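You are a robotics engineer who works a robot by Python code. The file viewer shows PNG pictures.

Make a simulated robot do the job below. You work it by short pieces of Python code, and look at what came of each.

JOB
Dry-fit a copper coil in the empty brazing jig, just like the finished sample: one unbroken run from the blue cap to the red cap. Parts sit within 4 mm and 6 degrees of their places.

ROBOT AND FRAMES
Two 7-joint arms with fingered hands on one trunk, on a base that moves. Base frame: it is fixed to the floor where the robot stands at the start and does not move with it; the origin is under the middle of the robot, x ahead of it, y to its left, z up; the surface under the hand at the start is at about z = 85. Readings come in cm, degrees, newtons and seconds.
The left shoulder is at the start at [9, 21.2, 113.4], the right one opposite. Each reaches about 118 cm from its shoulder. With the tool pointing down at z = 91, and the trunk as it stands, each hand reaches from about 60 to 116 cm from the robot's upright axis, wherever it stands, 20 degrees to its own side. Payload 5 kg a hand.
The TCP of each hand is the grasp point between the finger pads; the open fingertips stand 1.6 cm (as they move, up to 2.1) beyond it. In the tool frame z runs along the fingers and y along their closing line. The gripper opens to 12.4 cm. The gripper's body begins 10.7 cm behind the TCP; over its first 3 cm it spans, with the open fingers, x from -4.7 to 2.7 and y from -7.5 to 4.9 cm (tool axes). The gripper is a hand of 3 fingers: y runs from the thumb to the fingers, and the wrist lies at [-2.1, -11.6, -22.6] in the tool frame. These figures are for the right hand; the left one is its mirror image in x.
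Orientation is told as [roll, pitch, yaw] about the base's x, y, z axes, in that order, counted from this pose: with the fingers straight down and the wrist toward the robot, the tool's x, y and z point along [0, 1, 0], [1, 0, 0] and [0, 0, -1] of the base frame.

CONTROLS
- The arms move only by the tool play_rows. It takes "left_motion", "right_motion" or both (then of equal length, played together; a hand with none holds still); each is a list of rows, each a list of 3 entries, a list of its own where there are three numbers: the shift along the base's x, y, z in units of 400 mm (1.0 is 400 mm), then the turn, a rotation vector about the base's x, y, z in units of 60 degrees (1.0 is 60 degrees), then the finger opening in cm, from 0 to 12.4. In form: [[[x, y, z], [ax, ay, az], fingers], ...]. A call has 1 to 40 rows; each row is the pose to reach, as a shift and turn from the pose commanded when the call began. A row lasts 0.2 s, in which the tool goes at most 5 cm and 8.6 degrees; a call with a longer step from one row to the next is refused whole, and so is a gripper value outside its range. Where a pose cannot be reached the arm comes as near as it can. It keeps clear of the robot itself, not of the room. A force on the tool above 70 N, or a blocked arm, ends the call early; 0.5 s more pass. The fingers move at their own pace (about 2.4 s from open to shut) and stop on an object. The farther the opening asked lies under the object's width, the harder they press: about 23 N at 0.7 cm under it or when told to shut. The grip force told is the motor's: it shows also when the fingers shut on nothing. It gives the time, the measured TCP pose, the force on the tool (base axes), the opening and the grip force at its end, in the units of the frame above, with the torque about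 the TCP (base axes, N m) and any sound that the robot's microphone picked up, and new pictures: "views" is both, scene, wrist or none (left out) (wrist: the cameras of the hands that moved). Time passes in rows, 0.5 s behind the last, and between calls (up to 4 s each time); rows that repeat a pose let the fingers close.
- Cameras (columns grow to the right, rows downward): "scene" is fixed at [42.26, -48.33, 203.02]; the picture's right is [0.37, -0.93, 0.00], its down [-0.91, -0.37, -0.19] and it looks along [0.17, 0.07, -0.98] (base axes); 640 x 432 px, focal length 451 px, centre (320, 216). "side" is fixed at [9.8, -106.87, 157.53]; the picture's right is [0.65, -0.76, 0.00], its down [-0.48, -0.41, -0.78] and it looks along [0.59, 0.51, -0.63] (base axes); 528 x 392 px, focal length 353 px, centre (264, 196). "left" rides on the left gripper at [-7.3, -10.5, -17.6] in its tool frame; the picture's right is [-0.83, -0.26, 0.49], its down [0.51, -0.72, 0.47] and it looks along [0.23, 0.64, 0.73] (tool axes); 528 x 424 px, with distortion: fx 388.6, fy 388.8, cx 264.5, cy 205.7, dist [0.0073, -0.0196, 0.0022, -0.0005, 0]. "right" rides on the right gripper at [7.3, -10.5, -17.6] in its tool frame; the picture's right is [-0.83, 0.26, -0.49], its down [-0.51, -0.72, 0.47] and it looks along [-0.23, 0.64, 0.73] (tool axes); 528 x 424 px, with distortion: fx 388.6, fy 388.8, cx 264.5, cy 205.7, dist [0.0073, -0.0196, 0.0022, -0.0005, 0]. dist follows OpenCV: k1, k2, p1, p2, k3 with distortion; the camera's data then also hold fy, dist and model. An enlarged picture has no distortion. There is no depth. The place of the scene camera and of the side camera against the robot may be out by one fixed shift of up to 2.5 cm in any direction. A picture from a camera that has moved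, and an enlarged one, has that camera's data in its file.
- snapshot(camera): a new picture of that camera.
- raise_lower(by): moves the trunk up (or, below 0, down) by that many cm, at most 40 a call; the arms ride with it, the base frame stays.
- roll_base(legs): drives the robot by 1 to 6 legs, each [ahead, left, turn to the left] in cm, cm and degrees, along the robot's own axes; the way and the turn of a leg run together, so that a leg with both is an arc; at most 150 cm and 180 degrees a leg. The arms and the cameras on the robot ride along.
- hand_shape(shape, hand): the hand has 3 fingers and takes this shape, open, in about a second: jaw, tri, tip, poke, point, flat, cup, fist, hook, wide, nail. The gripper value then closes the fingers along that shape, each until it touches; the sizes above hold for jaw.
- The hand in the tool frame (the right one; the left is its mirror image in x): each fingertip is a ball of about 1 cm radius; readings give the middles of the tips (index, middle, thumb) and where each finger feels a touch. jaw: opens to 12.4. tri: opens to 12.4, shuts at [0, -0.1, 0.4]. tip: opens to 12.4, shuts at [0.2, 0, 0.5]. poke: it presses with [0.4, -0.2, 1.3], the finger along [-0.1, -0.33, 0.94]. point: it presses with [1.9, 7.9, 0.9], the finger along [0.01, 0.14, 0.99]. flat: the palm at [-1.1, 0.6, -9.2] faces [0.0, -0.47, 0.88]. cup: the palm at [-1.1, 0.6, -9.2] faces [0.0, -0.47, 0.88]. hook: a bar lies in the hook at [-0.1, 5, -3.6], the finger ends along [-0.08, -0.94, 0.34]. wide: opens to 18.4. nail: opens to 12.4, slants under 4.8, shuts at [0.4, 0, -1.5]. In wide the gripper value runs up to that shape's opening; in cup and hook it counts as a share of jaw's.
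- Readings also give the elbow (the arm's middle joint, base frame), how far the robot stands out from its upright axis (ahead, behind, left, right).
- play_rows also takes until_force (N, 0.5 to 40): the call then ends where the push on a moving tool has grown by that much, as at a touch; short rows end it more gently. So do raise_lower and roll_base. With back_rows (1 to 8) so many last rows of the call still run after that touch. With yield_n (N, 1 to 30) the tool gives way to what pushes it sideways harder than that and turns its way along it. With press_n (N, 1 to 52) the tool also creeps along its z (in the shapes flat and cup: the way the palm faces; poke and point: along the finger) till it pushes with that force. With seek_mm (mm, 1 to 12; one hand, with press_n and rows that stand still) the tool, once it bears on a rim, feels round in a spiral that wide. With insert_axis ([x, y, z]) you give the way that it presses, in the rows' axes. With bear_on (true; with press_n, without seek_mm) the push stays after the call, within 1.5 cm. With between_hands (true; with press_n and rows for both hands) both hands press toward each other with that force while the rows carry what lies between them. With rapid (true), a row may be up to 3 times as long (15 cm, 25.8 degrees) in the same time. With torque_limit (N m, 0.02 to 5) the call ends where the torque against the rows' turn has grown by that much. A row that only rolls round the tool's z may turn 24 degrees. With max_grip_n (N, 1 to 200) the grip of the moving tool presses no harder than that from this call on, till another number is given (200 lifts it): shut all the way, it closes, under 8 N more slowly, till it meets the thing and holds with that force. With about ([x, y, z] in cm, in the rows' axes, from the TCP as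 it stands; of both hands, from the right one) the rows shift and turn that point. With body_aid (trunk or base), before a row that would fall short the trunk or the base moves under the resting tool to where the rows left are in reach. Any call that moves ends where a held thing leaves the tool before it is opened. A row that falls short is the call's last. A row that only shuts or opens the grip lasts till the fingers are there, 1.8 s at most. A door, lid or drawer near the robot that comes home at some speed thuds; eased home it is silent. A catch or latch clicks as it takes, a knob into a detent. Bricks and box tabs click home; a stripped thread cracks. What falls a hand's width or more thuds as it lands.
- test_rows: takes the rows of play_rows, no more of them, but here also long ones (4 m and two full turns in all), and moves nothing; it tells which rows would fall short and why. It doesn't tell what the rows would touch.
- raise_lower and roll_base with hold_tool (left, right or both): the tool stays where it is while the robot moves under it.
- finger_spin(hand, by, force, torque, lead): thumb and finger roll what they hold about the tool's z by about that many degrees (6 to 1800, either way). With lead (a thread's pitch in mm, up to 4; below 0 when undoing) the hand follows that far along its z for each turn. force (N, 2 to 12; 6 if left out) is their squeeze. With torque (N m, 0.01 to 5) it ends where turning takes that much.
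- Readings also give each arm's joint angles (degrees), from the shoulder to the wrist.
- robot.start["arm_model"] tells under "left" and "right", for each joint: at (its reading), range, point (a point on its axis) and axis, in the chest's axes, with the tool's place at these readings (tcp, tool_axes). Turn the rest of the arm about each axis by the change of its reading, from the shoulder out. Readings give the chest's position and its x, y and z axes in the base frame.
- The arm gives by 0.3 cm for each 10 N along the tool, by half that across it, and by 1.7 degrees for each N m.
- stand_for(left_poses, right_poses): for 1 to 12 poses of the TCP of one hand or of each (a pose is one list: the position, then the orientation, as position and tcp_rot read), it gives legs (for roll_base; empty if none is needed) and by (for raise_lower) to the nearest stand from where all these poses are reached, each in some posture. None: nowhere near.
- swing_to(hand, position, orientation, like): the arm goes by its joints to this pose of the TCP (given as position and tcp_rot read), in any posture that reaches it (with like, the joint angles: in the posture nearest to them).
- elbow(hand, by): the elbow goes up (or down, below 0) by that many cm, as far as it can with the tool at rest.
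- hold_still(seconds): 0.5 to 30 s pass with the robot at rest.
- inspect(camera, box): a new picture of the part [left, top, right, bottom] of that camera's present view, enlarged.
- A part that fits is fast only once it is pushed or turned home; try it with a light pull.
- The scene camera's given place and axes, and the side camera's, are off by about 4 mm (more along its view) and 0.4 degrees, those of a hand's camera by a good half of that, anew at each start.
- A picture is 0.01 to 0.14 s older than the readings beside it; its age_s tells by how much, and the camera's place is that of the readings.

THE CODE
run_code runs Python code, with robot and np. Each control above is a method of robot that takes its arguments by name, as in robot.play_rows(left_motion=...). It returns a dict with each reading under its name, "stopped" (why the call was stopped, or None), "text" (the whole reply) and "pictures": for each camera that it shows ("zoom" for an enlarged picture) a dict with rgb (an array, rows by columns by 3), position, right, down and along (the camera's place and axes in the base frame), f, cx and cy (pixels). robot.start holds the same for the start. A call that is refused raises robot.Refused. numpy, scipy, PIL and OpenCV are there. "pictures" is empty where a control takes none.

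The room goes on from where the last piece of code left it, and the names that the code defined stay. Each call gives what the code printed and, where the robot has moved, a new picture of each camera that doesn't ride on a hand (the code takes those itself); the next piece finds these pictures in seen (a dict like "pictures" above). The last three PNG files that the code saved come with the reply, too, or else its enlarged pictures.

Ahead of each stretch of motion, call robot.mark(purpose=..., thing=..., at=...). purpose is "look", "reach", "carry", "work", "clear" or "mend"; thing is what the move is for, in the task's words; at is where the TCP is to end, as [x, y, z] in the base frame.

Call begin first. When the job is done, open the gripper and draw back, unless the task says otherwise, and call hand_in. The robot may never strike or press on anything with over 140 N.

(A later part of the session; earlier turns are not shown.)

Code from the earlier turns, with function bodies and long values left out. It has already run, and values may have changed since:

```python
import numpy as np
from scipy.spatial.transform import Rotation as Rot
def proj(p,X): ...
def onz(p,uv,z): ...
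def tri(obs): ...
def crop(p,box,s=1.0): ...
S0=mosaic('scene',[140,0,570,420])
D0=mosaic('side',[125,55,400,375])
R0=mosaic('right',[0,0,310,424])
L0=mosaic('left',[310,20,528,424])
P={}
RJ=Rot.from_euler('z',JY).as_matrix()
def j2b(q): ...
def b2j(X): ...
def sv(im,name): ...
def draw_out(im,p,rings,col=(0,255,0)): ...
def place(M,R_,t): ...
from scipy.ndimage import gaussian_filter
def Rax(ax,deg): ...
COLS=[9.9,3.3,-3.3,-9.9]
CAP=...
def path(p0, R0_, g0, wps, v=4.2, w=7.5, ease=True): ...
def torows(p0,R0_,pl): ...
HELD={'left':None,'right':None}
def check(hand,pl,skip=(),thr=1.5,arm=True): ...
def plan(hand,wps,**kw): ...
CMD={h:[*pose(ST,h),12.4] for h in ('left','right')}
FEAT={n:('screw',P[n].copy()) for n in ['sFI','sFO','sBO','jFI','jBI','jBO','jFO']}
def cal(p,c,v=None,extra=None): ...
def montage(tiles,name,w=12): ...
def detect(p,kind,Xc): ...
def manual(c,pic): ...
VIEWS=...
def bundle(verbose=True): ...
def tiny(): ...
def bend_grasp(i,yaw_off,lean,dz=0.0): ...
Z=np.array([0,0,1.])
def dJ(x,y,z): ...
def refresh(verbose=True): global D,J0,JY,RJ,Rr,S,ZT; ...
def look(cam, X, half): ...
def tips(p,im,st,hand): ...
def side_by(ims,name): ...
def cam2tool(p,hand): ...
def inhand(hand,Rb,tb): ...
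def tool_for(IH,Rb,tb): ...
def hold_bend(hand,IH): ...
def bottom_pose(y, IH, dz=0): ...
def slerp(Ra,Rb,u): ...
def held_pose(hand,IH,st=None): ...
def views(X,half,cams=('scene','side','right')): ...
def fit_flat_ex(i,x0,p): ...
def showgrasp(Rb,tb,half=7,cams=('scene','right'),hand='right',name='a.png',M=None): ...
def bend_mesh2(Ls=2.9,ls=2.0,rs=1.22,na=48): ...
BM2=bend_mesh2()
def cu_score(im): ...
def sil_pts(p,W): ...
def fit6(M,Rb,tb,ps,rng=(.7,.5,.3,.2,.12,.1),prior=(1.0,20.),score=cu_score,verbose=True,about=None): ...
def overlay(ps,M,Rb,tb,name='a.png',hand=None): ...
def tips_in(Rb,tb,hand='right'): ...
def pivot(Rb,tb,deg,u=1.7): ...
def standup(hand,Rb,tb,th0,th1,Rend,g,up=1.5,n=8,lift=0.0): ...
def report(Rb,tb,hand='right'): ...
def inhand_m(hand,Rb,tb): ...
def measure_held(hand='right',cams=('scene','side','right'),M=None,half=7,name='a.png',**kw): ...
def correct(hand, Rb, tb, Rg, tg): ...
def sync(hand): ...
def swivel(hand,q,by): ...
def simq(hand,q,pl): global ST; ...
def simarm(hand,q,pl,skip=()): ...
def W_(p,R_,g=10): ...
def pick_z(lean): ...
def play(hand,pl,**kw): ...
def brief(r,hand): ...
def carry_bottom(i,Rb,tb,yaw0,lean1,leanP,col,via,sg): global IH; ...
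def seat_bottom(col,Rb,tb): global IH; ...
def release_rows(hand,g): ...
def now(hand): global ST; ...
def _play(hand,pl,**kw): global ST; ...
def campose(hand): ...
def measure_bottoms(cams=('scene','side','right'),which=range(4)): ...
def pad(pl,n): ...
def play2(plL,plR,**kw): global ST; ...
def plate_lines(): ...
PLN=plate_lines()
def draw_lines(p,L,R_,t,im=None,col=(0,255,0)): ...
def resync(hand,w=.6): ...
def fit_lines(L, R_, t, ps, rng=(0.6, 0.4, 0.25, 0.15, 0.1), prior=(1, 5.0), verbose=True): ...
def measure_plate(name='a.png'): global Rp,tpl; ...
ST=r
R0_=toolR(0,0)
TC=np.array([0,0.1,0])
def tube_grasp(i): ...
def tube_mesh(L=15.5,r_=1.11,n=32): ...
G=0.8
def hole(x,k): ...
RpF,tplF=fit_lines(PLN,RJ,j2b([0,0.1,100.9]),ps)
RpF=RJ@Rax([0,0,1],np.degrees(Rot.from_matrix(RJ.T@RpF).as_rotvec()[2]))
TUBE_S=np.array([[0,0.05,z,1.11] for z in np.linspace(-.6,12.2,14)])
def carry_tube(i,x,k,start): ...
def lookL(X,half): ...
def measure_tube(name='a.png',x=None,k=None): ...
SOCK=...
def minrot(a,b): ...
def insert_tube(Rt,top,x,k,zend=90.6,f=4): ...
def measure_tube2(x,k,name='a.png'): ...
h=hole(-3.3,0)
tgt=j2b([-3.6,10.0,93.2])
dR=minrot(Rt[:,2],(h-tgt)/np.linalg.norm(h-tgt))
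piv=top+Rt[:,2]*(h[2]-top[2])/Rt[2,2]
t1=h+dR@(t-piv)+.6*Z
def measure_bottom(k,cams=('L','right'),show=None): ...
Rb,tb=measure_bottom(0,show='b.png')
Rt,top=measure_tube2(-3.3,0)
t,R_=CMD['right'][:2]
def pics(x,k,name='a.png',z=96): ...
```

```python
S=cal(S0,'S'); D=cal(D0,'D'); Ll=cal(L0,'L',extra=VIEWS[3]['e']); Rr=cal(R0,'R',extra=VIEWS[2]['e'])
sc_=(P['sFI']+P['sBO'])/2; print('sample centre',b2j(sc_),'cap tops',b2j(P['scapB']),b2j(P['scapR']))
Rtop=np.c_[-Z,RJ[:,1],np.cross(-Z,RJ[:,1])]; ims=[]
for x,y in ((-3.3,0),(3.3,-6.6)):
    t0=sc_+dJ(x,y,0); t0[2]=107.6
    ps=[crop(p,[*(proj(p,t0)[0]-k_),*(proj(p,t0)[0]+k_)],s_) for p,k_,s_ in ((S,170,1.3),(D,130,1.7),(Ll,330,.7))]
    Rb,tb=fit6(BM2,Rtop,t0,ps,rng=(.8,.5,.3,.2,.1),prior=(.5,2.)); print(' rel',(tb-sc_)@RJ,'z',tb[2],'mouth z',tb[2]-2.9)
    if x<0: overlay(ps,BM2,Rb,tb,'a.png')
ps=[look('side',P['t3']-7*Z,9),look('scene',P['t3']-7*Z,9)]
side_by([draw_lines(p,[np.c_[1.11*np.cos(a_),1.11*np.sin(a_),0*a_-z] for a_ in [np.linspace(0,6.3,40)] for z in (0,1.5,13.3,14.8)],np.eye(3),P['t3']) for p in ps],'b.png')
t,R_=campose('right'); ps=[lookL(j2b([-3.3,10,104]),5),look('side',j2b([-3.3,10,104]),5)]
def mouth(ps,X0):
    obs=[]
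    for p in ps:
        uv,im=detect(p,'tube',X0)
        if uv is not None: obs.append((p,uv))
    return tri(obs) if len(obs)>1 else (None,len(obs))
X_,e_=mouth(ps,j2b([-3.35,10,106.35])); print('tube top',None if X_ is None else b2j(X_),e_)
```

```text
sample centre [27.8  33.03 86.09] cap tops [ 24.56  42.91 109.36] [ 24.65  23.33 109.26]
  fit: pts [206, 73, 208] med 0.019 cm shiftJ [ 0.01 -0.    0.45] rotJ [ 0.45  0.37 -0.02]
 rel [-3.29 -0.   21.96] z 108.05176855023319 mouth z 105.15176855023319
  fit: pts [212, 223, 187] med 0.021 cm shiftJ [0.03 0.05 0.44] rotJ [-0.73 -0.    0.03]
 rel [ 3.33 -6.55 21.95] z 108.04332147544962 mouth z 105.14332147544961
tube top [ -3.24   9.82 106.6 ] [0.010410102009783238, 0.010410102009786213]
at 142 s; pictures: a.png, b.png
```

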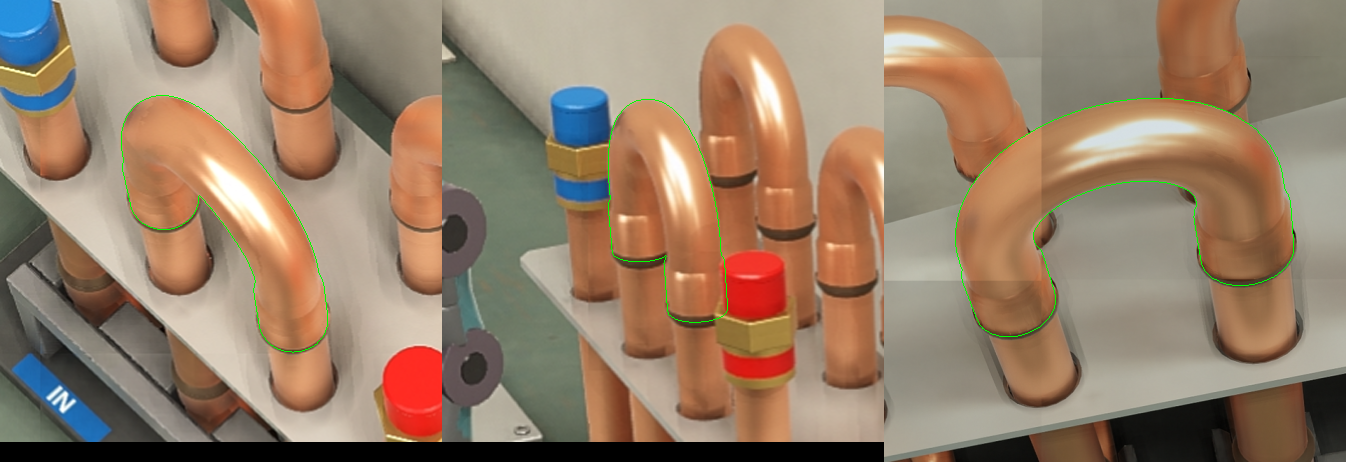

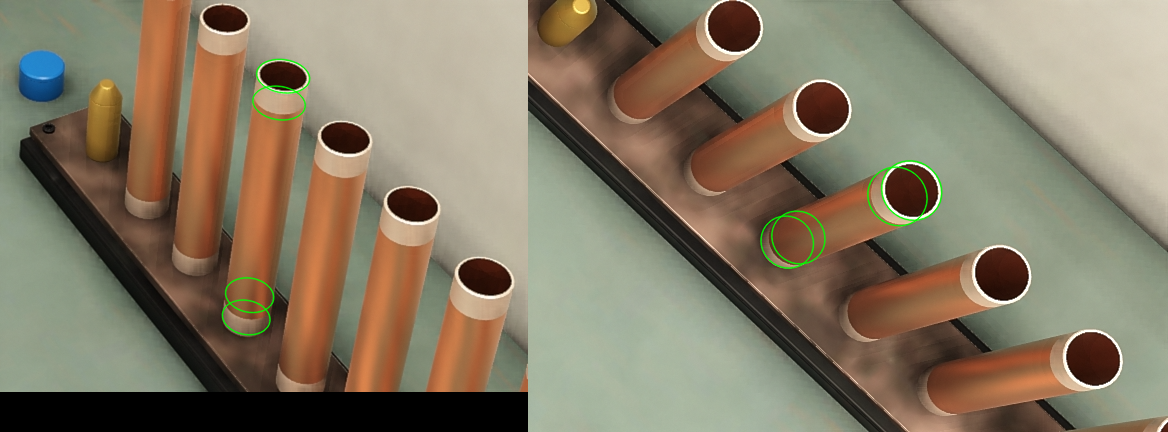

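```python
TL=14.85; TM=tube_mesh(TL); SOCK[(-3.3,0)]=(-3.31,9.9)
def fetch_tube(i,x,k,prev,nth):
    global G
    t,R_,_=CMD['right']; HELD['right']=None
    CAP['T%g_%d'%prev]=((prev[0],COLS[prev[1]],92),(prev[0],COLS[prev[1]],105.8),1.15)
    gp=tube_grasp(i)
    rel=[(t,R_,3.0),(t+.3*Z,R_,3.6),(t+1.5*Z,R_,3.8)]
    pl=path(*rel[-1],[(t+dJ(0,0,6),R0_,4.2),(gp+dJ(-8,3,11),R0_,4.6),(gp+5.5*Z,R0_,4.6),(gp+2.5*Z,R0_,4.6)])
    pl+=[(gp+1.0*Z,R0_,4.6),(gp+.2*Z,R0_,4.6),(gp,R0_,4.6)]
    check('right',pl,thr=.6); simarm('right',ST['right_joint angles'],pl); tr=robot.test_rows(right_motion=torows(t,R_,rel+pl)); assert 'every row is in reach' in tr['text'],tr['text']
    robot.mark(purpose='reach',thing=nth+' copper tube',at=gp.tolist())
    play('right',rel+pl); tiny()
def take_tube(i,x,k,nth):
    global G
    gp=tube_grasp(i); resync('right'); G=.8
    r=play('right',[(gp,R0_,3.0),(gp,R0_,G),(gp,R0_,G),(gp,R0_,G)],max_grip_n=12)
    assert 1.0<r['right_finger_gap']<2.0 and r['right_grip_force']>6
    HELD['right']=TUBE_S; CAP.pop('t%d'%i); FEAT.pop('t%d'%i)
    pl=path(gp,R0_,G,[(gp+4*Z,R0_,G)],v=1.6,ease=False); pl[0]=(gp+.6*Z,R0_,G); pl.insert(1,(gp+1.6*Z,R0_,G))
    hv=hole(x,k)+(13.3+1.3)*Z-R0_@TC; a=gp+8.5*Z; b=a+dJ(-5,0,7.5); c=hv+dJ(7,-3,2.0)
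    pl+=path(*pl[-1],[(a,R0_,G),(b,R0_,G),(c,R0_,G),(hv+.8*Z,R0_,G),(hv,R0_,G)],v=3.8)
    check('right',pl[3:],thr=1.0,skip=('rack',)); simarm('right',ST['right_joint angles'],pl); tr=robot.test_rows(right_motion=torows(*CMD['right'][:2],pl)); assert 'every row is in reach' in tr['text'],tr['text']
    robot.mark(purpose='carry',thing=nth+' copper tube into the jig',at=(hole(x,k)+3.8*Z).tolist())
    play('right',pl); tiny()
fetch_tube(1,3.3,0,(-3.3,0),'second')
```

```text
rows 18 near: {} joint margin 9 q [121.  78. -72.  84.  70. -71.  30.]
  arm clearance (np.float64(14.8), 'postO', 17) margin 9 q [121.  78. -72.  84.  70. -71.  30.] elbow [-22. -41. 112.]
 t=147.3 posJ=[ 29.   -21.06 100.34] F=[-0.68  0.58 -0.2 ] T=[-0.03 -0.   -0.01] gap=4.48 grip=0.0 q=[124, 78, -77, 84, 71, -70, 30] elbow=[-22. -41. 113.] back=29.1
   errJ [ 0.13 -0.19  0.16] rot [0.1  0.1  0.09]
at 147 s; pictures: scene, side
```

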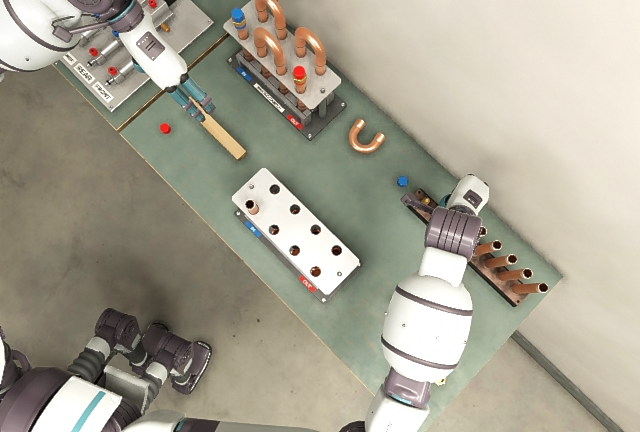

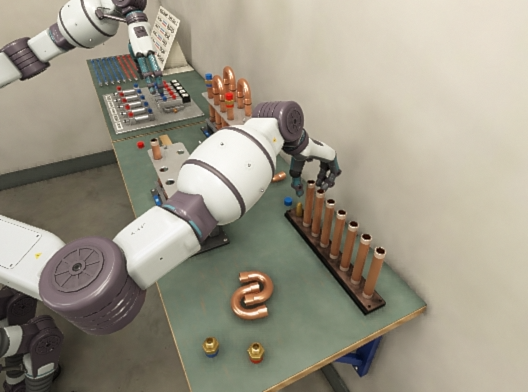

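```python
X_,e_=mouth([lookL(j2b([-3.3,10,106]),4),look('scene',j2b([-3.3,10,106]),4)],j2b([-3.3,9.9,106.55])); print('tube 1 top',None if X_ is None else b2j(X_),e_)
Rb,tb=measure_bottom(0,cams=('L','scene'),show='b.png')
take_tube(1,3.3,0,'second')
```

```text
tube 1 top [ -3.42   9.9  106.61] [0.001999606700155403, 0.0019996067001477676]
 bend 0 uJ [-0.02 -0.08  1.  ] c [-0.24 10.14 90.8 ] mouths [-3.59  9.78 93.62] [ 3.   10.03 93.76]
  resync [ 0.15 -0.15  0.09]
 t=149.0 posJ=[ 28.82 -20.89 100.1 ] F=[ 0.22 -0.78 -0.5 ] T=[0.02 0.01 0.  ] gap=1.37 grip=11.5 q=[124, 78, -77, 84, 71, -70, 30] elbow=[-22. -41. 113.] back=29.1
   ['right_touch: [[0.7, 1.01, 0.54], [-0.77, 1.03, 0.41], [0.07, -0.93, 0.29]]']
   errJ [-0.05 -0.02 -0.08] rot [0.1  0.1  0.09]
 rows 17 near: {} joint margin 8 q [ 137.   62.  -69.  120.   73. -107.   73.]
  arm clearance (np.float64(15.3), 'postO', 0) margin 8 q [ 136.   62.  -69.  120.   73. -107.   73.] elbow [-14. -32. 119.]
 t=153.5 posJ=[  3.03  10.11 115.4 ] F=[-1.12 -0.69 -1.  ] T=[0.01 0.   0.02] gap=1.3 grip=11.4 q=[139, 62, -72, 120, 74, -106, 74] elbow=[-15. -32. 120.] back=29.1
   ['right_touch: [[0.62, 1.04, 0.43], [-0.96, 1.02, 0.42], [-0.01, -0.78, 0.31]]']
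   errJ [-0.04  0.07 -0.12] rot [-0.1  -0.2  -0.11]
at 153 s; pictures: scene, side, b.png
```

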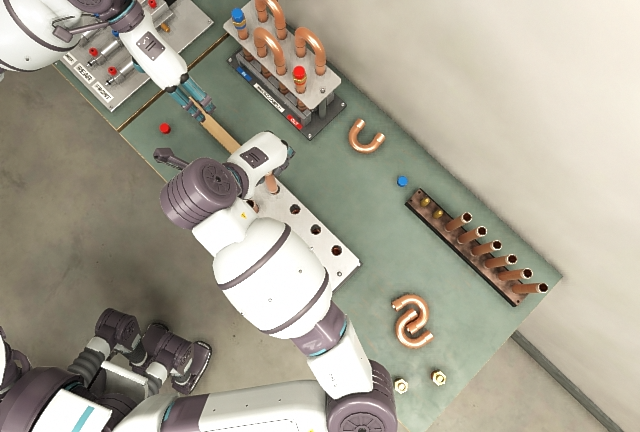

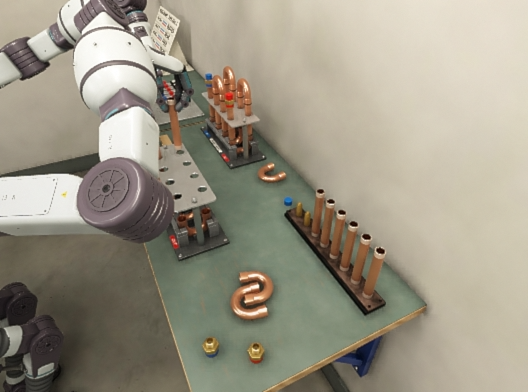

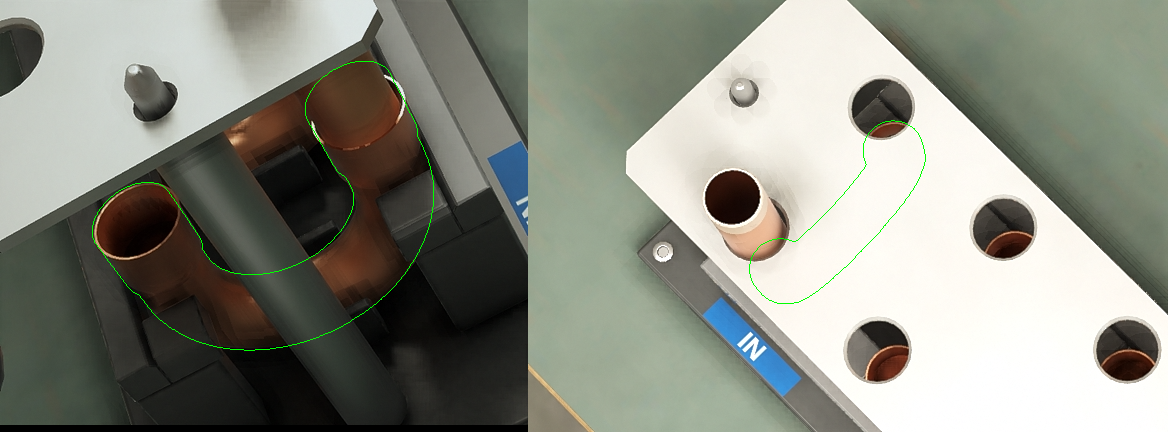

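```python
SOCK[(3.3,0)]=(3.1,9.92)
def fit_tube(top,Rt,half=9,dz=7,rng=(.9,.6,.4,.25,.15,.1),x=None,k=None,name='a.png'):
    ring=[p for p in (lookL(top,3),look('side',top,3),look('right',top,3),look('scene',top,3)) if p is not None]
    obs=[]
    for p in ring:
        uv,im=detect(p,'tube',top)
        if uv is not None and abs(np.linalg.norm(onz(p,uv,top[2])-top))<.8: obs.append((p,uv))
    pr=(.2,4.)
    if len(obs)>=2:
        X_,e_=tri(obs)
        if max(e_)<.08 and abs(X_[2]-top[2])<.6: top=X_; pr=(.006,4.)
    mid=top-dz*Z; ps=[p for p in (lookL(mid,half),look('side',mid,half),look('right',mid,half-1)) if p is not None]
    Rt,top=fit6(TM,Rt,top,ps,rng=rng,prior=pr,verbose=False); ims=[]
    for p in ps:
        im=draw_lines(p,PLN[1:],RpF,tplF,col=(0,0,255))
        if k is not None and top[2]<112: a=np.linspace(0,6.3,40); draw_lines(p,[np.c_[1.3*np.cos(a),1.3*np.sin(a),0*a]],RJ,j2b([*SOCK[(x,k)],93.2]),im,(0,255,255))
        draw_out(im,p,place(TM,Rt,top)); ims.append(im)
    side_by(ims,name); Rt=minrot(Z,Rt[:,2]); bot=top-TL*Rt[:,2]
    print('  rings',len(obs),pr[0]<.1,'top',b2j(top),'bottom',b2j(bot),'hole',b2j(hole(x,k))[:2],'socket',SOCK[(x,k)]); return Rt,top
def feed_tube(x,k,nth):
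    global TIH
    t,R_=campose('right'); Rt,top=fit_tube(t+R_@[0,.2,-1.6],R_@R0_.T,x=x,k=k,dz=9)
    TIH=(R_.T@Rt,R_.T@(top-t))
    h=hole(x,k); sk=j2b([*SOCK[(x,k)],93.2]); t,R_=CMD['right'][:2]; bot=top-TL*Rt[:,2]
    hh=h+np.clip((sk-h)@RJ*[1,1,0],-.05,.05)@RJ.T; ax=(hh-sk)/np.linalg.norm(hh-sk); dR=minrot(Rt[:,2],ax)
    def at(z): return sk+ax*(z-sk[2])/ax[2]+dR@(t-bot),dR@R_,G
    pl=path(t,R_,G,[at(bot[2]-.6)],v=.4,w=1.0,ease=False)
    for z,v in ((100.2,.5),(94.1,1.6)): pl+=path(*pl[-1],[at(z)],v=v,ease=False)
    robot.mark(purpose='work',thing='feed the '+nth+' copper tube through the plate into its socket',at=(h+3.8*Z).tolist())
    r=play('right',pl,until_force=4); print('  tube bottom z ~ %.2f'%(r['right_position'][2]-(t[2]-bot[2])))
def seat_tube(x,k,go=True):
    t,R_=campose('right'); Rt,top=fit_tube(t+R_@TIH[1],R_@TIH[0],rng=(.4,.25,.15,.1),x=x,k=k,dz=6)
    h=hole(x,k); sk=j2b([*SOCK[(x,k)],93.2]); t,R_=CMD['right'][:2]; bot=top-TL*Rt[:,2]
    hh=h+np.clip((sk-h)@RJ*[1,1,0],-.05,.05)@RJ.T; ax=(hh-sk)/np.linalg.norm(hh-sk); dR=minrot(Rt[:,2],ax)
    def at(z): return sk+ax*(z-sk[2])/ax[2]+dR@(t-bot),dR@R_,G
    print('  hand shift',(at(bot[2])[0]-t)@RJ,'turn %.1f'%np.degrees(Rot.from_matrix(dR).magnitude()))
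    if not go: return
    pl=path(t,R_,G,[at(bot[2]-.3)],v=.25,w=1.0,ease=False); pl+=path(*pl[-1],[at(90.9)],v=.35,ease=False)
    r=play('right',pl,until_force=4); zb=r['right_position'][2]-(t[2]-bot[2]); print('  tube bottom z ~ %.2f'%zb); pics(x,k,'b.png'); return zb
feed_tube(3.3,0,'second')
```

```text
rings 2 True top [  3.2    9.95 117.25] bottom [  2.9  10.  102.4] hole [ 3.17 10.05] socket (3.1, 9.92)
 t=157.5 posJ=[  3.05  10.24 106.93] F=[-0.28  1.18 -0.8 ] T=[-0.02 -0.02  0.01] gap=1.35 grip=12.2 q=[133, 65, -76, 126, 67, -100, 77] elbow=[-15. -34. 117.] back=29.1
   ['right_touch: [[0.63, 1.06, 0.45], [-0.85, 0.96, 0.48], [-0.08, -0.78, 0.37]]']
   errJ [ 0.    0.1  -0.28] rot [-0.17  0.09 -0.13]
  tube bottom z ~ 93.81
at 158 s; pictures: scene, side, a.png
```

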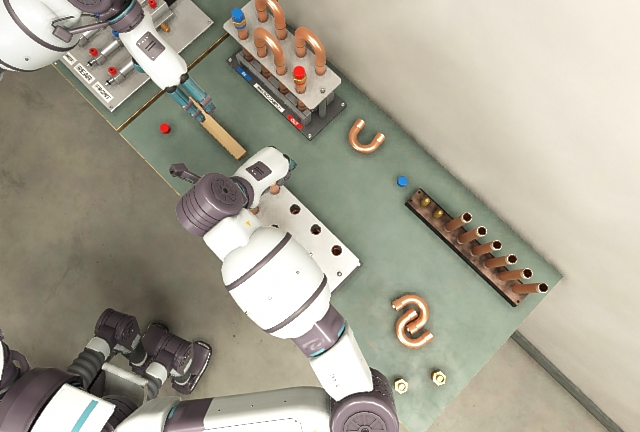

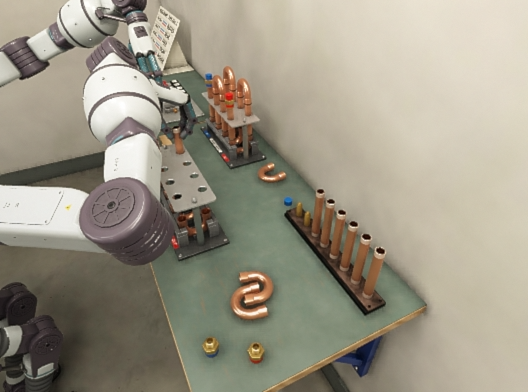

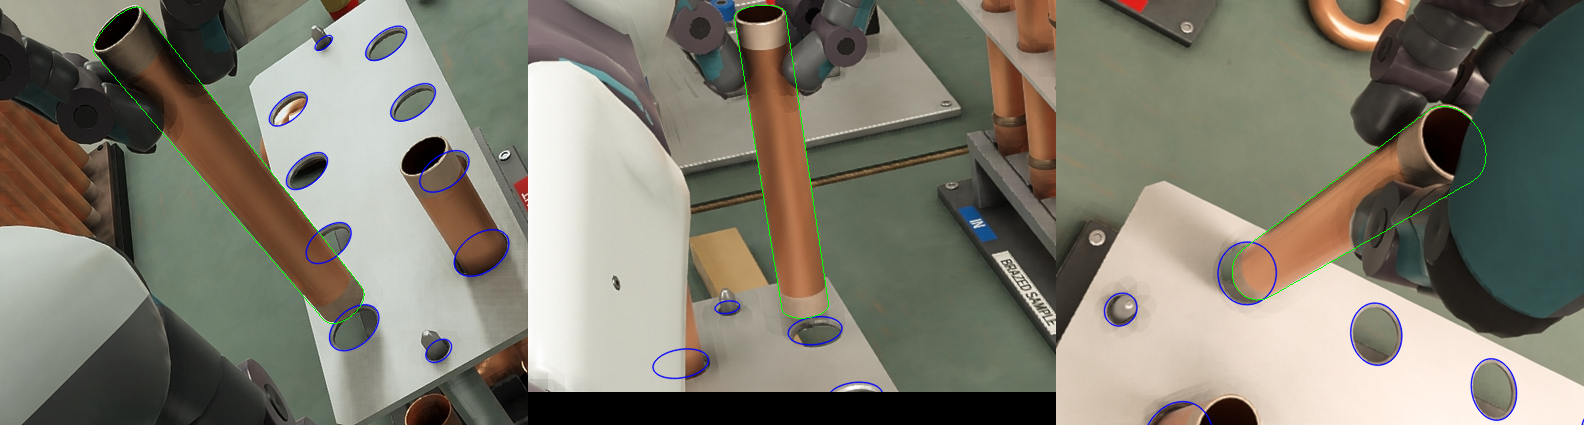

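```python
assert not ST['stopped']
zb=seat_tube(3.3,0)
```

```text
rings 2 True top [  3.24  10.09 108.72] bottom [ 3.17 10.18 93.87] hole [ 3.17 10.05] socket (3.1, 9.92)
  hand shift [-0.09 -0.04 -0.  ] turn 0.9
 t=159.2 posJ=[  2.97  10.16 106.22] F=[ 0.47 -1.1   1.4 ] T=[-0.04 -0.03  0.01] gap=1.43 grip=12.8 q=[132, 65, -76, 126, 66, -101, 78] elbow=[-15. -34. 116.] back=29.1
   ['right_touch: [[0.66, 1.08, 0.41], [-0.87, 1.06, 0.33], [-0.08, -0.8, 0.27]]', "stopped in row 6 (right hand): the force on the tool changed by as much as was asked; the commanded pose now lies on the row's line, as far along as the tool got"]
   errJ [0.02 0.09 1.98] rot [-0.05 -0.11 -0.05]
  tube bottom z ~ 92.88
at 159 s; pictures: scene, side, a.png, b.png
```

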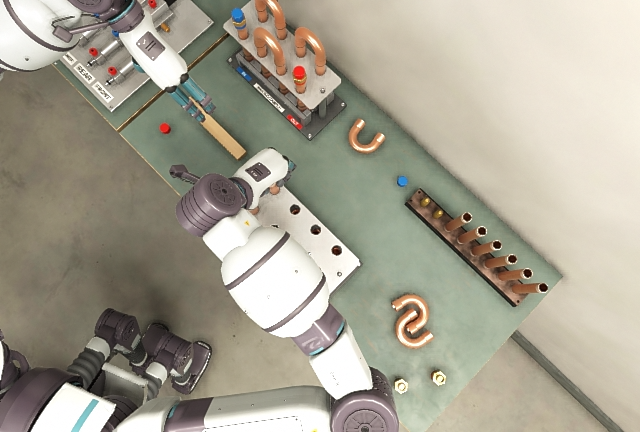

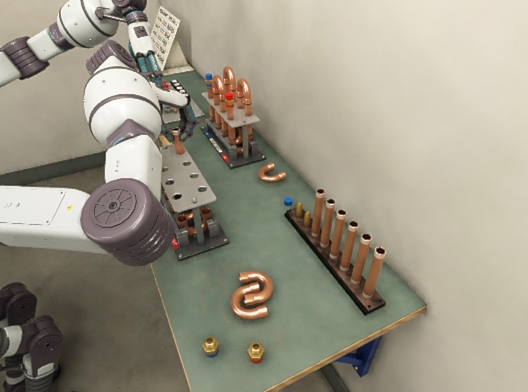

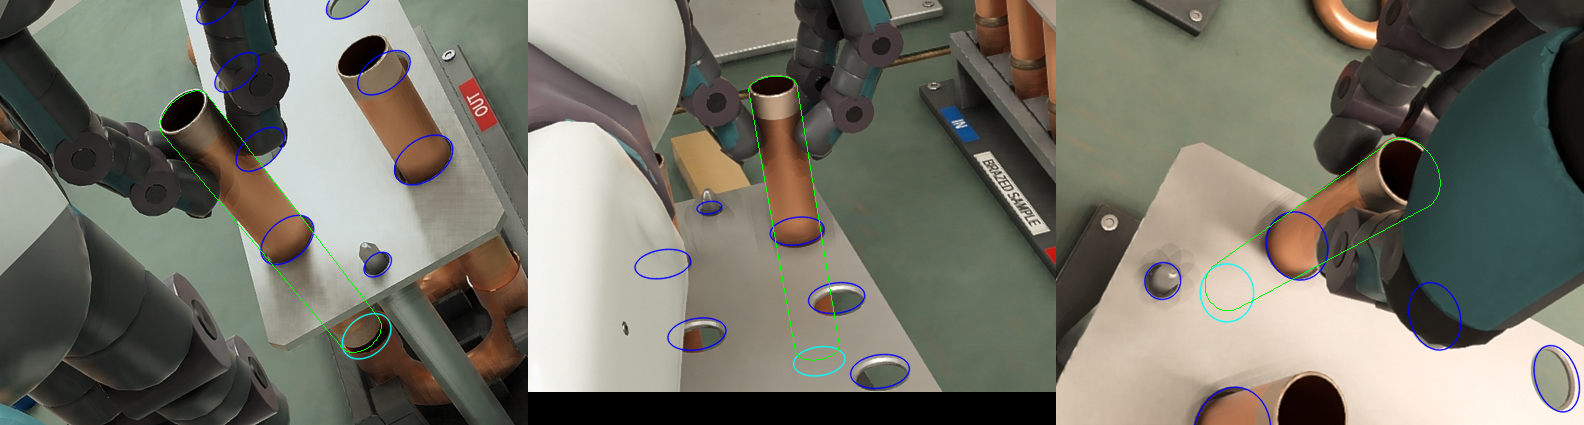

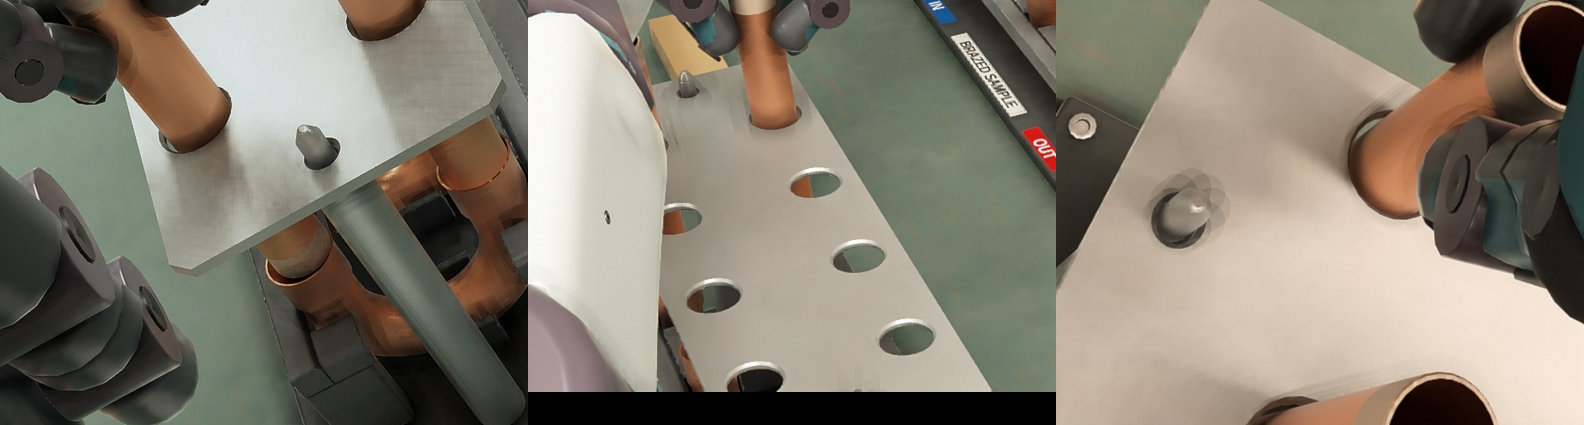

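```python
t,R_=campose('right'); Rt,top=fit_tube(t+R_@TIH[1],R_@TIH[0],rng=(.4,.25,.15,.1),x=3.3,k=0,dz=6)
p=lookL(j2b([3.3,9.9,93.2]),2.5); a=np.linspace(0,6.3,40); im=p['rgb'].copy()
for c,col in (((3.3,9.9),(0,255,255)),): draw_lines(p,[np.c_[1.3*np.cos(a),1.3*np.sin(a),0*a]],RJ,j2b([*c,93.2]),im,col)
draw_out(im,p,place(TM,Rt,top)); side_by([np.clip(p['rgb']*1.5,0,255).astype(np.uint8),im],'b.png')
```

```text
rings 2 True top [  3.09  10.34 108.14] bottom [ 3.17  9.56 93.31] hole [ 3.17 10.05] socket (3.1, 9.92)
at 159 s; pictures: a.png, b.png
```

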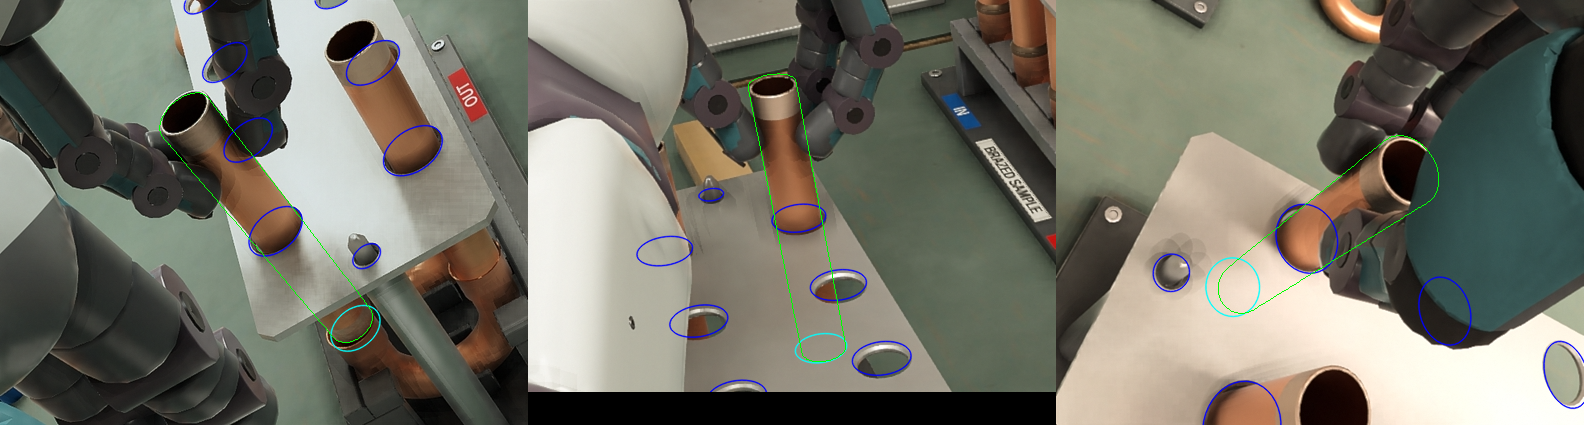

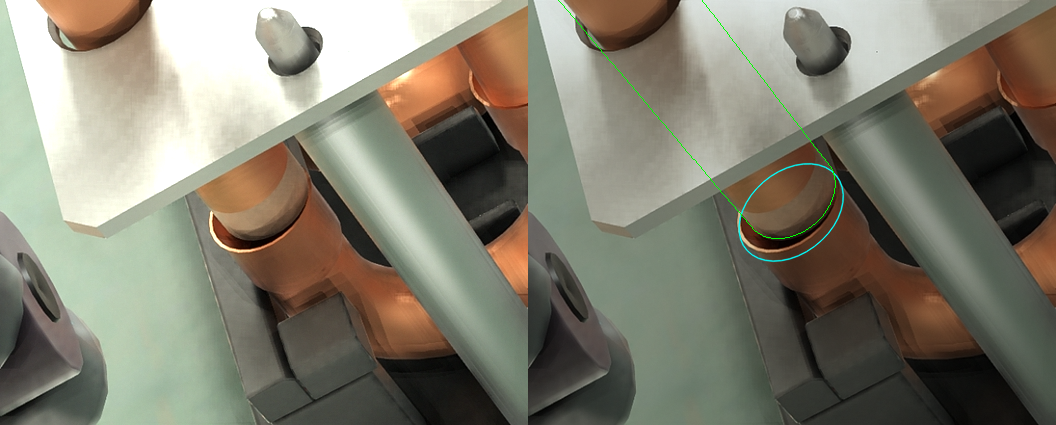

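```python
robot.mark(purpose='mend',thing='line the second copper tube up with its socket',at=j2b([3.1,10,106.7]).tolist())
t,R_=CMD['right'][:2]; dR=Rax(RJ[:,0],1.6); piv=hole(3.3,0); t1=piv+dR@(t-piv)+.55*Z
r=play('right',[(t+.45*Z,R_,G),(t1,dR@R_,G)])
def joint(x,k,name='b.png'):
    t,R_=campose('right'); Rt,top=fit_tube(t+R_@TIH[1],R_@TIH[0],rng=(.4,.25,.15,.1),x=x,k=k,dz=6)
    print('  by in-hand pose: bottom',b2j(t+R_@(TIH[1]-TL*TIH[0][:,2])))
    ims=[]; a=np.linspace(0,6.3,40); c=j2b([x,COLS[k],93.2])
    for p in (lookL(c,2.5),look('right',c,2.5),look('side',c,2.5)):
        if p is None: continue
        im=np.clip(p['rgb']*1.4,0,255).astype(np.uint8); draw_lines(p,[np.c_[1.3*np.cos(a),1.3*np.sin(a),0*a]],RJ,j2b([*SOCK[(x,k)],93.2]),im,(0,255,255)); draw_out(im,p,place(TM,Rt,top)); ims.append(im)
    side_by(ims,name); return Rt,top
Rt,top=joint(3.3,0)
```

```text
t=160.1 posJ=[  2.81  10.04 106.63] F=[ 1.17  0.06 -0.2 ] T=[ 0.03 -0.01  0.03] gap=1.42 grip=12.2 q=[132, 66, -76, 127, 67, -99, 78] elbow=[-15. -34. 117.] back=29.1
   ['right_touch: [[0.57, 1.06, 0.39], [-0.89, 0.99, 0.42], [-0.09, -0.81, 0.35]]']
   errJ [-0.14  0.09 -0.14] rot [ 0.14 -0.11 -0.12]
  rings 2 True top [  3.04   9.83 108.43] bottom [ 3.15 10.33 93.59] hole [ 3.17 10.05] socket (3.1, 9.92)
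  by in-hand pose: bottom [ 3.11 10.07 93.35]
at 160 s; pictures: scene, side, a.png, b.png
```

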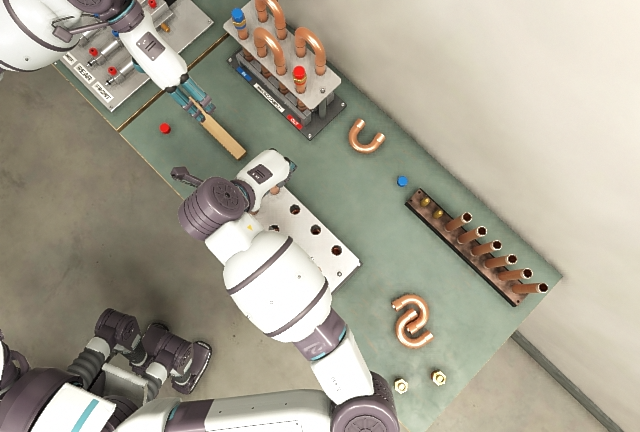

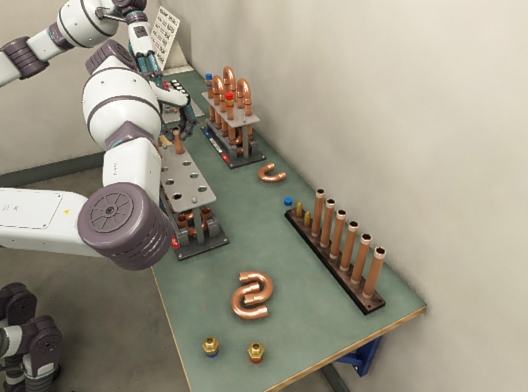

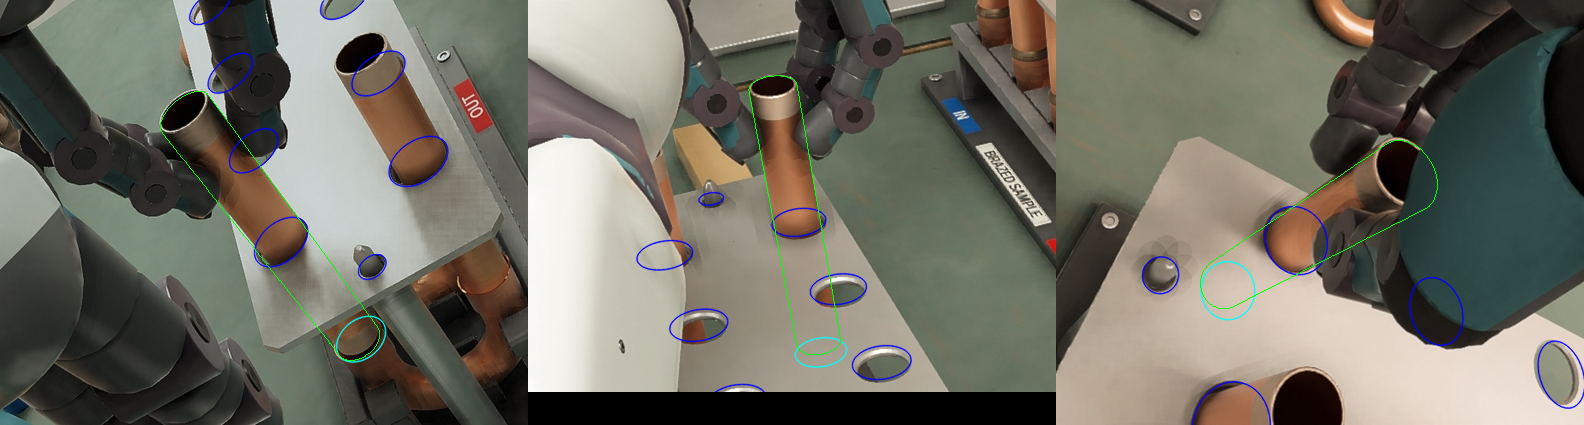

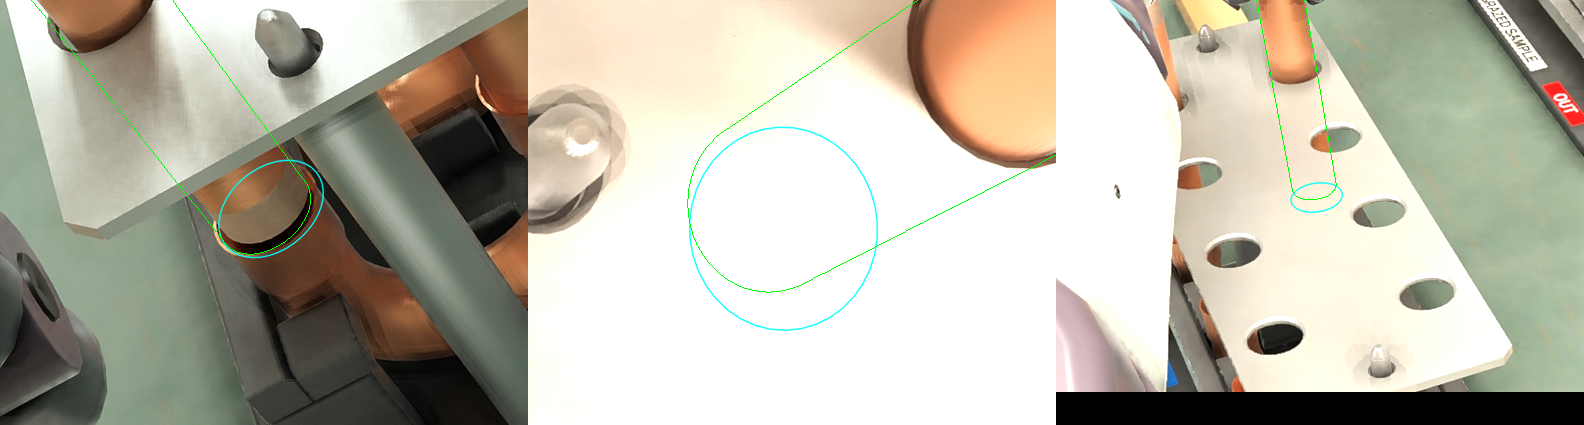

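```python
robot.mark(purpose='work',thing='seat the second copper tube in its socket',at=j2b([3.1,10,104.6]).tolist())
t,R_=CMD['right'][:2]
r=play('right',plan('right',[(t+dJ(.05,0,-.3),R_,G),(t+dJ(.05,0,-2.8),R_,G)],v=.3,ease=False),until_force=4)
pics(3.3,0)
```

```text
t=162.5 posJ=[  2.9    9.96 104.85] F=[-0.03  0.32  0.8 ] T=[ 0.03 -0.03 -0.02] gap=1.28 grip=12.1 q=[130, 67, -76, 127, 65, -98, 78] elbow=[-16. -34. 116.] back=29.1
   ['right_touch: [[0.54, 1.08, 0.63], [-0.92, 0.9, 0.43], [-0.02, -0.88, 0.33]]', "stopped in row 9 (right hand): the force on the tool changed by as much as was asked; the commanded pose now lies on the row's line, as far along as the tool got"]
   errJ [-0.11  0.01  0.88] rot [ 0.04 -0.11 -0.12]
at 162 s; pictures: scene, side, a.png
```

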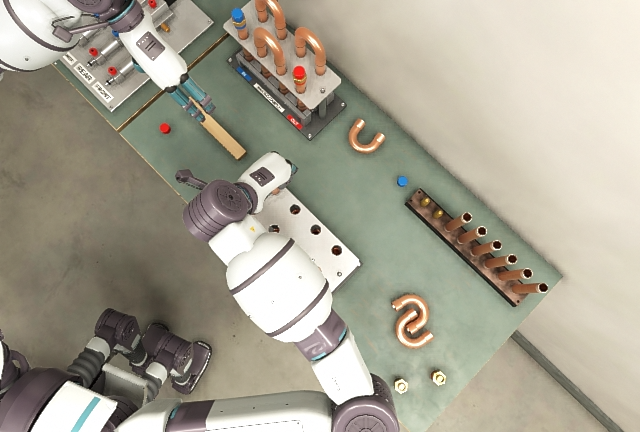

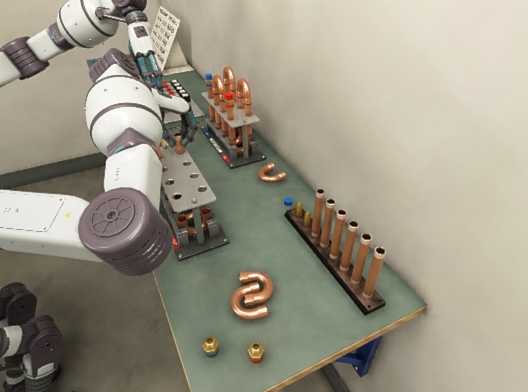

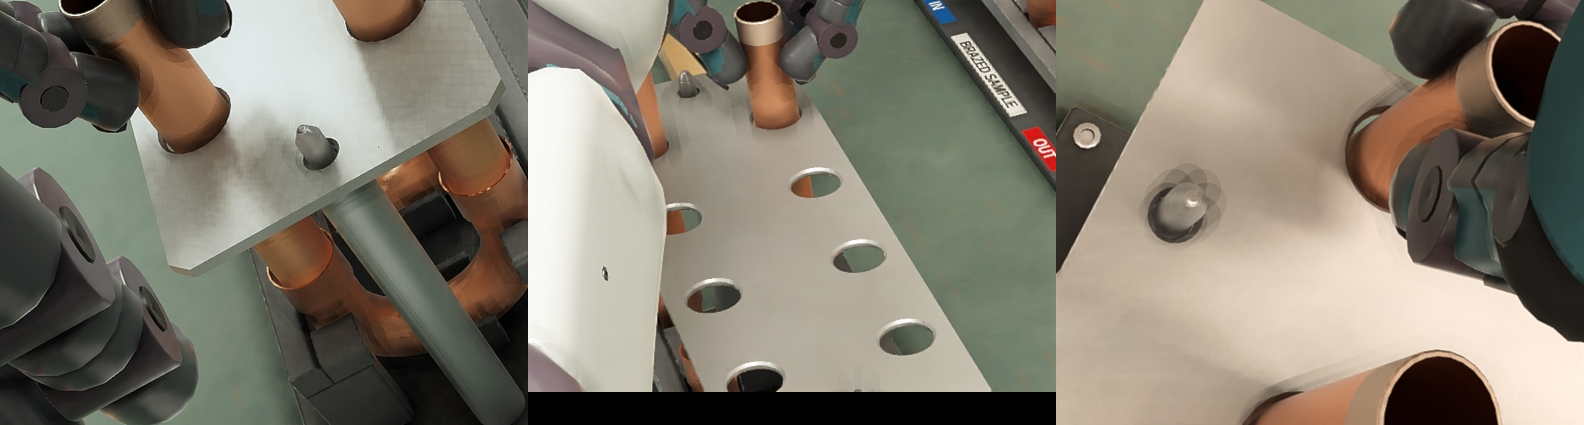

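```python
def fit_tube(top,Rt,half=9,dz=9,rng=(.9,.6,.4,.25,.15,.1),x=None,k=None,name='a.png'):
    top0=top.copy(); mid=top-dz*Z; ps=[p for p in (lookL(mid,half),look('side',mid,half),look('right',mid,half-1)) if p is not None]
    bot=top-TL*Rt[:,2]; ps2=[p for p in (lookL(bot+1.5*Z,3.5),look('side',bot+1.5*Z,3.5),look('right',bot+1.5*Z,3.5)) if p is not None]
    Rt,top=fit6(TM,Rt,top,ps,rng=rng,prior=(.008,4.),verbose=False); Rt=minrot(Z,Rt[:,2])
    # lower end alone, from close-ups
    M=TM[-9:]-[0,0,-TL]; R2,b2=fit6(M,Rt,top-TL*Rt[:,2],ps2,rng=(.3,.2,.12,.08),prior=(.3,.02),verbose=False,score=end_score)
    print('  whole: top',b2j(top),'(grip says',b2j(top0),') bottom',b2j(top-TL*Rt[:,2]),' end alone',b2j(b2),'hole',b2j(hole(x,k))[:2],'socket',SOCK[(x,k)])
    if np.linalg.norm((b2-(top-TL*Rt[:,2]))[:2])<.3: Rt=minrot(Z,(top-b2)/np.linalg.norm(top-b2)); top=b2+TL*Rt[:,2]
    ims=[]
    for p in ps2:
        im=draw_lines(p,PLN[1:],RpF,tplF,col=(0,0,255)); draw_out(im,p,place(TM,Rt,top)); ims.append(im)
    side_by(ims,name); return Rt,top
def end_score(im):
    f=im.astype(np.float32); r_,g_,b_=f[...,0],f[...,1],f[...,2]; w=np.median(((r_-b_)/(r_+b_+20))[f.min(2)>np.percentile(f.min(2),60)])
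    return gaussian_filter(np.clip(((r_-b_)/(r_+b_+20)-w-.025)/.04,0,1),.8)
def aim(x,k,Rt,top):
    h=hole(x,k); sk=j2b([*SOCK[(x,k)],93.2]); t,R_=CMD['right'][:2]; bot=top-TL*Rt[:,2]
    hh=h+np.clip((sk-h)@RJ*[1,1,0],-.06,.06)@RJ.T; ax=(hh-sk)/np.linalg.norm(hh-sk); dR=minrot(Rt[:,2],ax)
    return (lambda z:(sk+ax*(z-sk[2])/ax[2]+dR@(t-bot),dR@R_,G)),bot
def measure_hover(x,k):
    global TIH
    t,R_=campose('right'); Rt,top=fit_tube(t+R_@[-.12,.2,-1.7],R_@R0_.T,x=x,k=k); TIH=(R_.T@Rt,R_.T@(top-t)); return Rt,top
def put_tube(x,k,nth,Rt,top):
    at,bot=aim(x,k,Rt,top); t,R_=CMD['right'][:2]
    pl=path(t,R_,G,[at(bot[2]-.6)],v=.4,w=1.0,ease=False)
    for z,v in ((100.2,.5),(94.8,1.6),(94.1,.7)): pl+=path(*pl[-1],[at(z)],v=v,ease=False)
    robot.mark(purpose='work',thing='feed the '+nth+' copper tube through the plate into its socket',at=(hole(x,k)+3.8*Z).tolist())
    r=play('right',pl,until_force=4)
    if r['stopped']: pics(x,k,'b.png',z=101); return None
    t,R_=campose('right'); Rt,top=R_@TIH[0],t+R_@TIH[1]; at,bot=aim(x,k,Rt,top); print('  at pause: bottom',b2j(bot))
    p=look('right',top-6*Z,7); im=p['rgb'].copy(); draw_out(im,p,place(TM,Rt,top)); a=np.linspace(0,6.3,40); draw_lines(p,[np.c_[1.3*np.cos(a),1.3*np.sin(a),0*a]],RJ,j2b([*SOCK[(x,k)],93.2]),im,(0,255,255)); sv(im,'c.png')
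    t,R_=CMD['right'][:2]; pl=path(t,R_,G,[at(bot[2]-.3)],v=.25,w=1.0,ease=False); pl+=path(*pl[-1],[at(90.9)],v=.35,ease=False)
    r=play('right',pl,until_force=4); t,R_=campose('right'); zb=(t+R_@TIH[1])[2]-TL; print('  tube bottom z ~ %.2f'%zb); pics(x,k,'b.png'); return zb
fetch_tube(2,3.3,1,(3.3,0),'third')
```

```text
rows 18 near: {} joint margin 14 q [119.  80. -71.  82.  72. -70.  26.]
  arm clearance (np.float64(14.5), 'plate', 0) margin 14 q [119.  80. -71.  82.  72. -70.  26.] elbow [-23. -42. 113.]
 t=168.2 posJ=[ 28.84 -25.24 100.04] F=[ 0.01  0.22 -0.5 ] T=[0. 0. 0.] gap=4.54 grip=0.1 q=[122, 80, -75, 82, 72, -68, 26] elbow=[-24. -42. 113.] back=29.1
   errJ [-0.04  0.03 -0.14] rot [-0.   -0.3  -0.01]
at 168 s; pictures: scene, side
```

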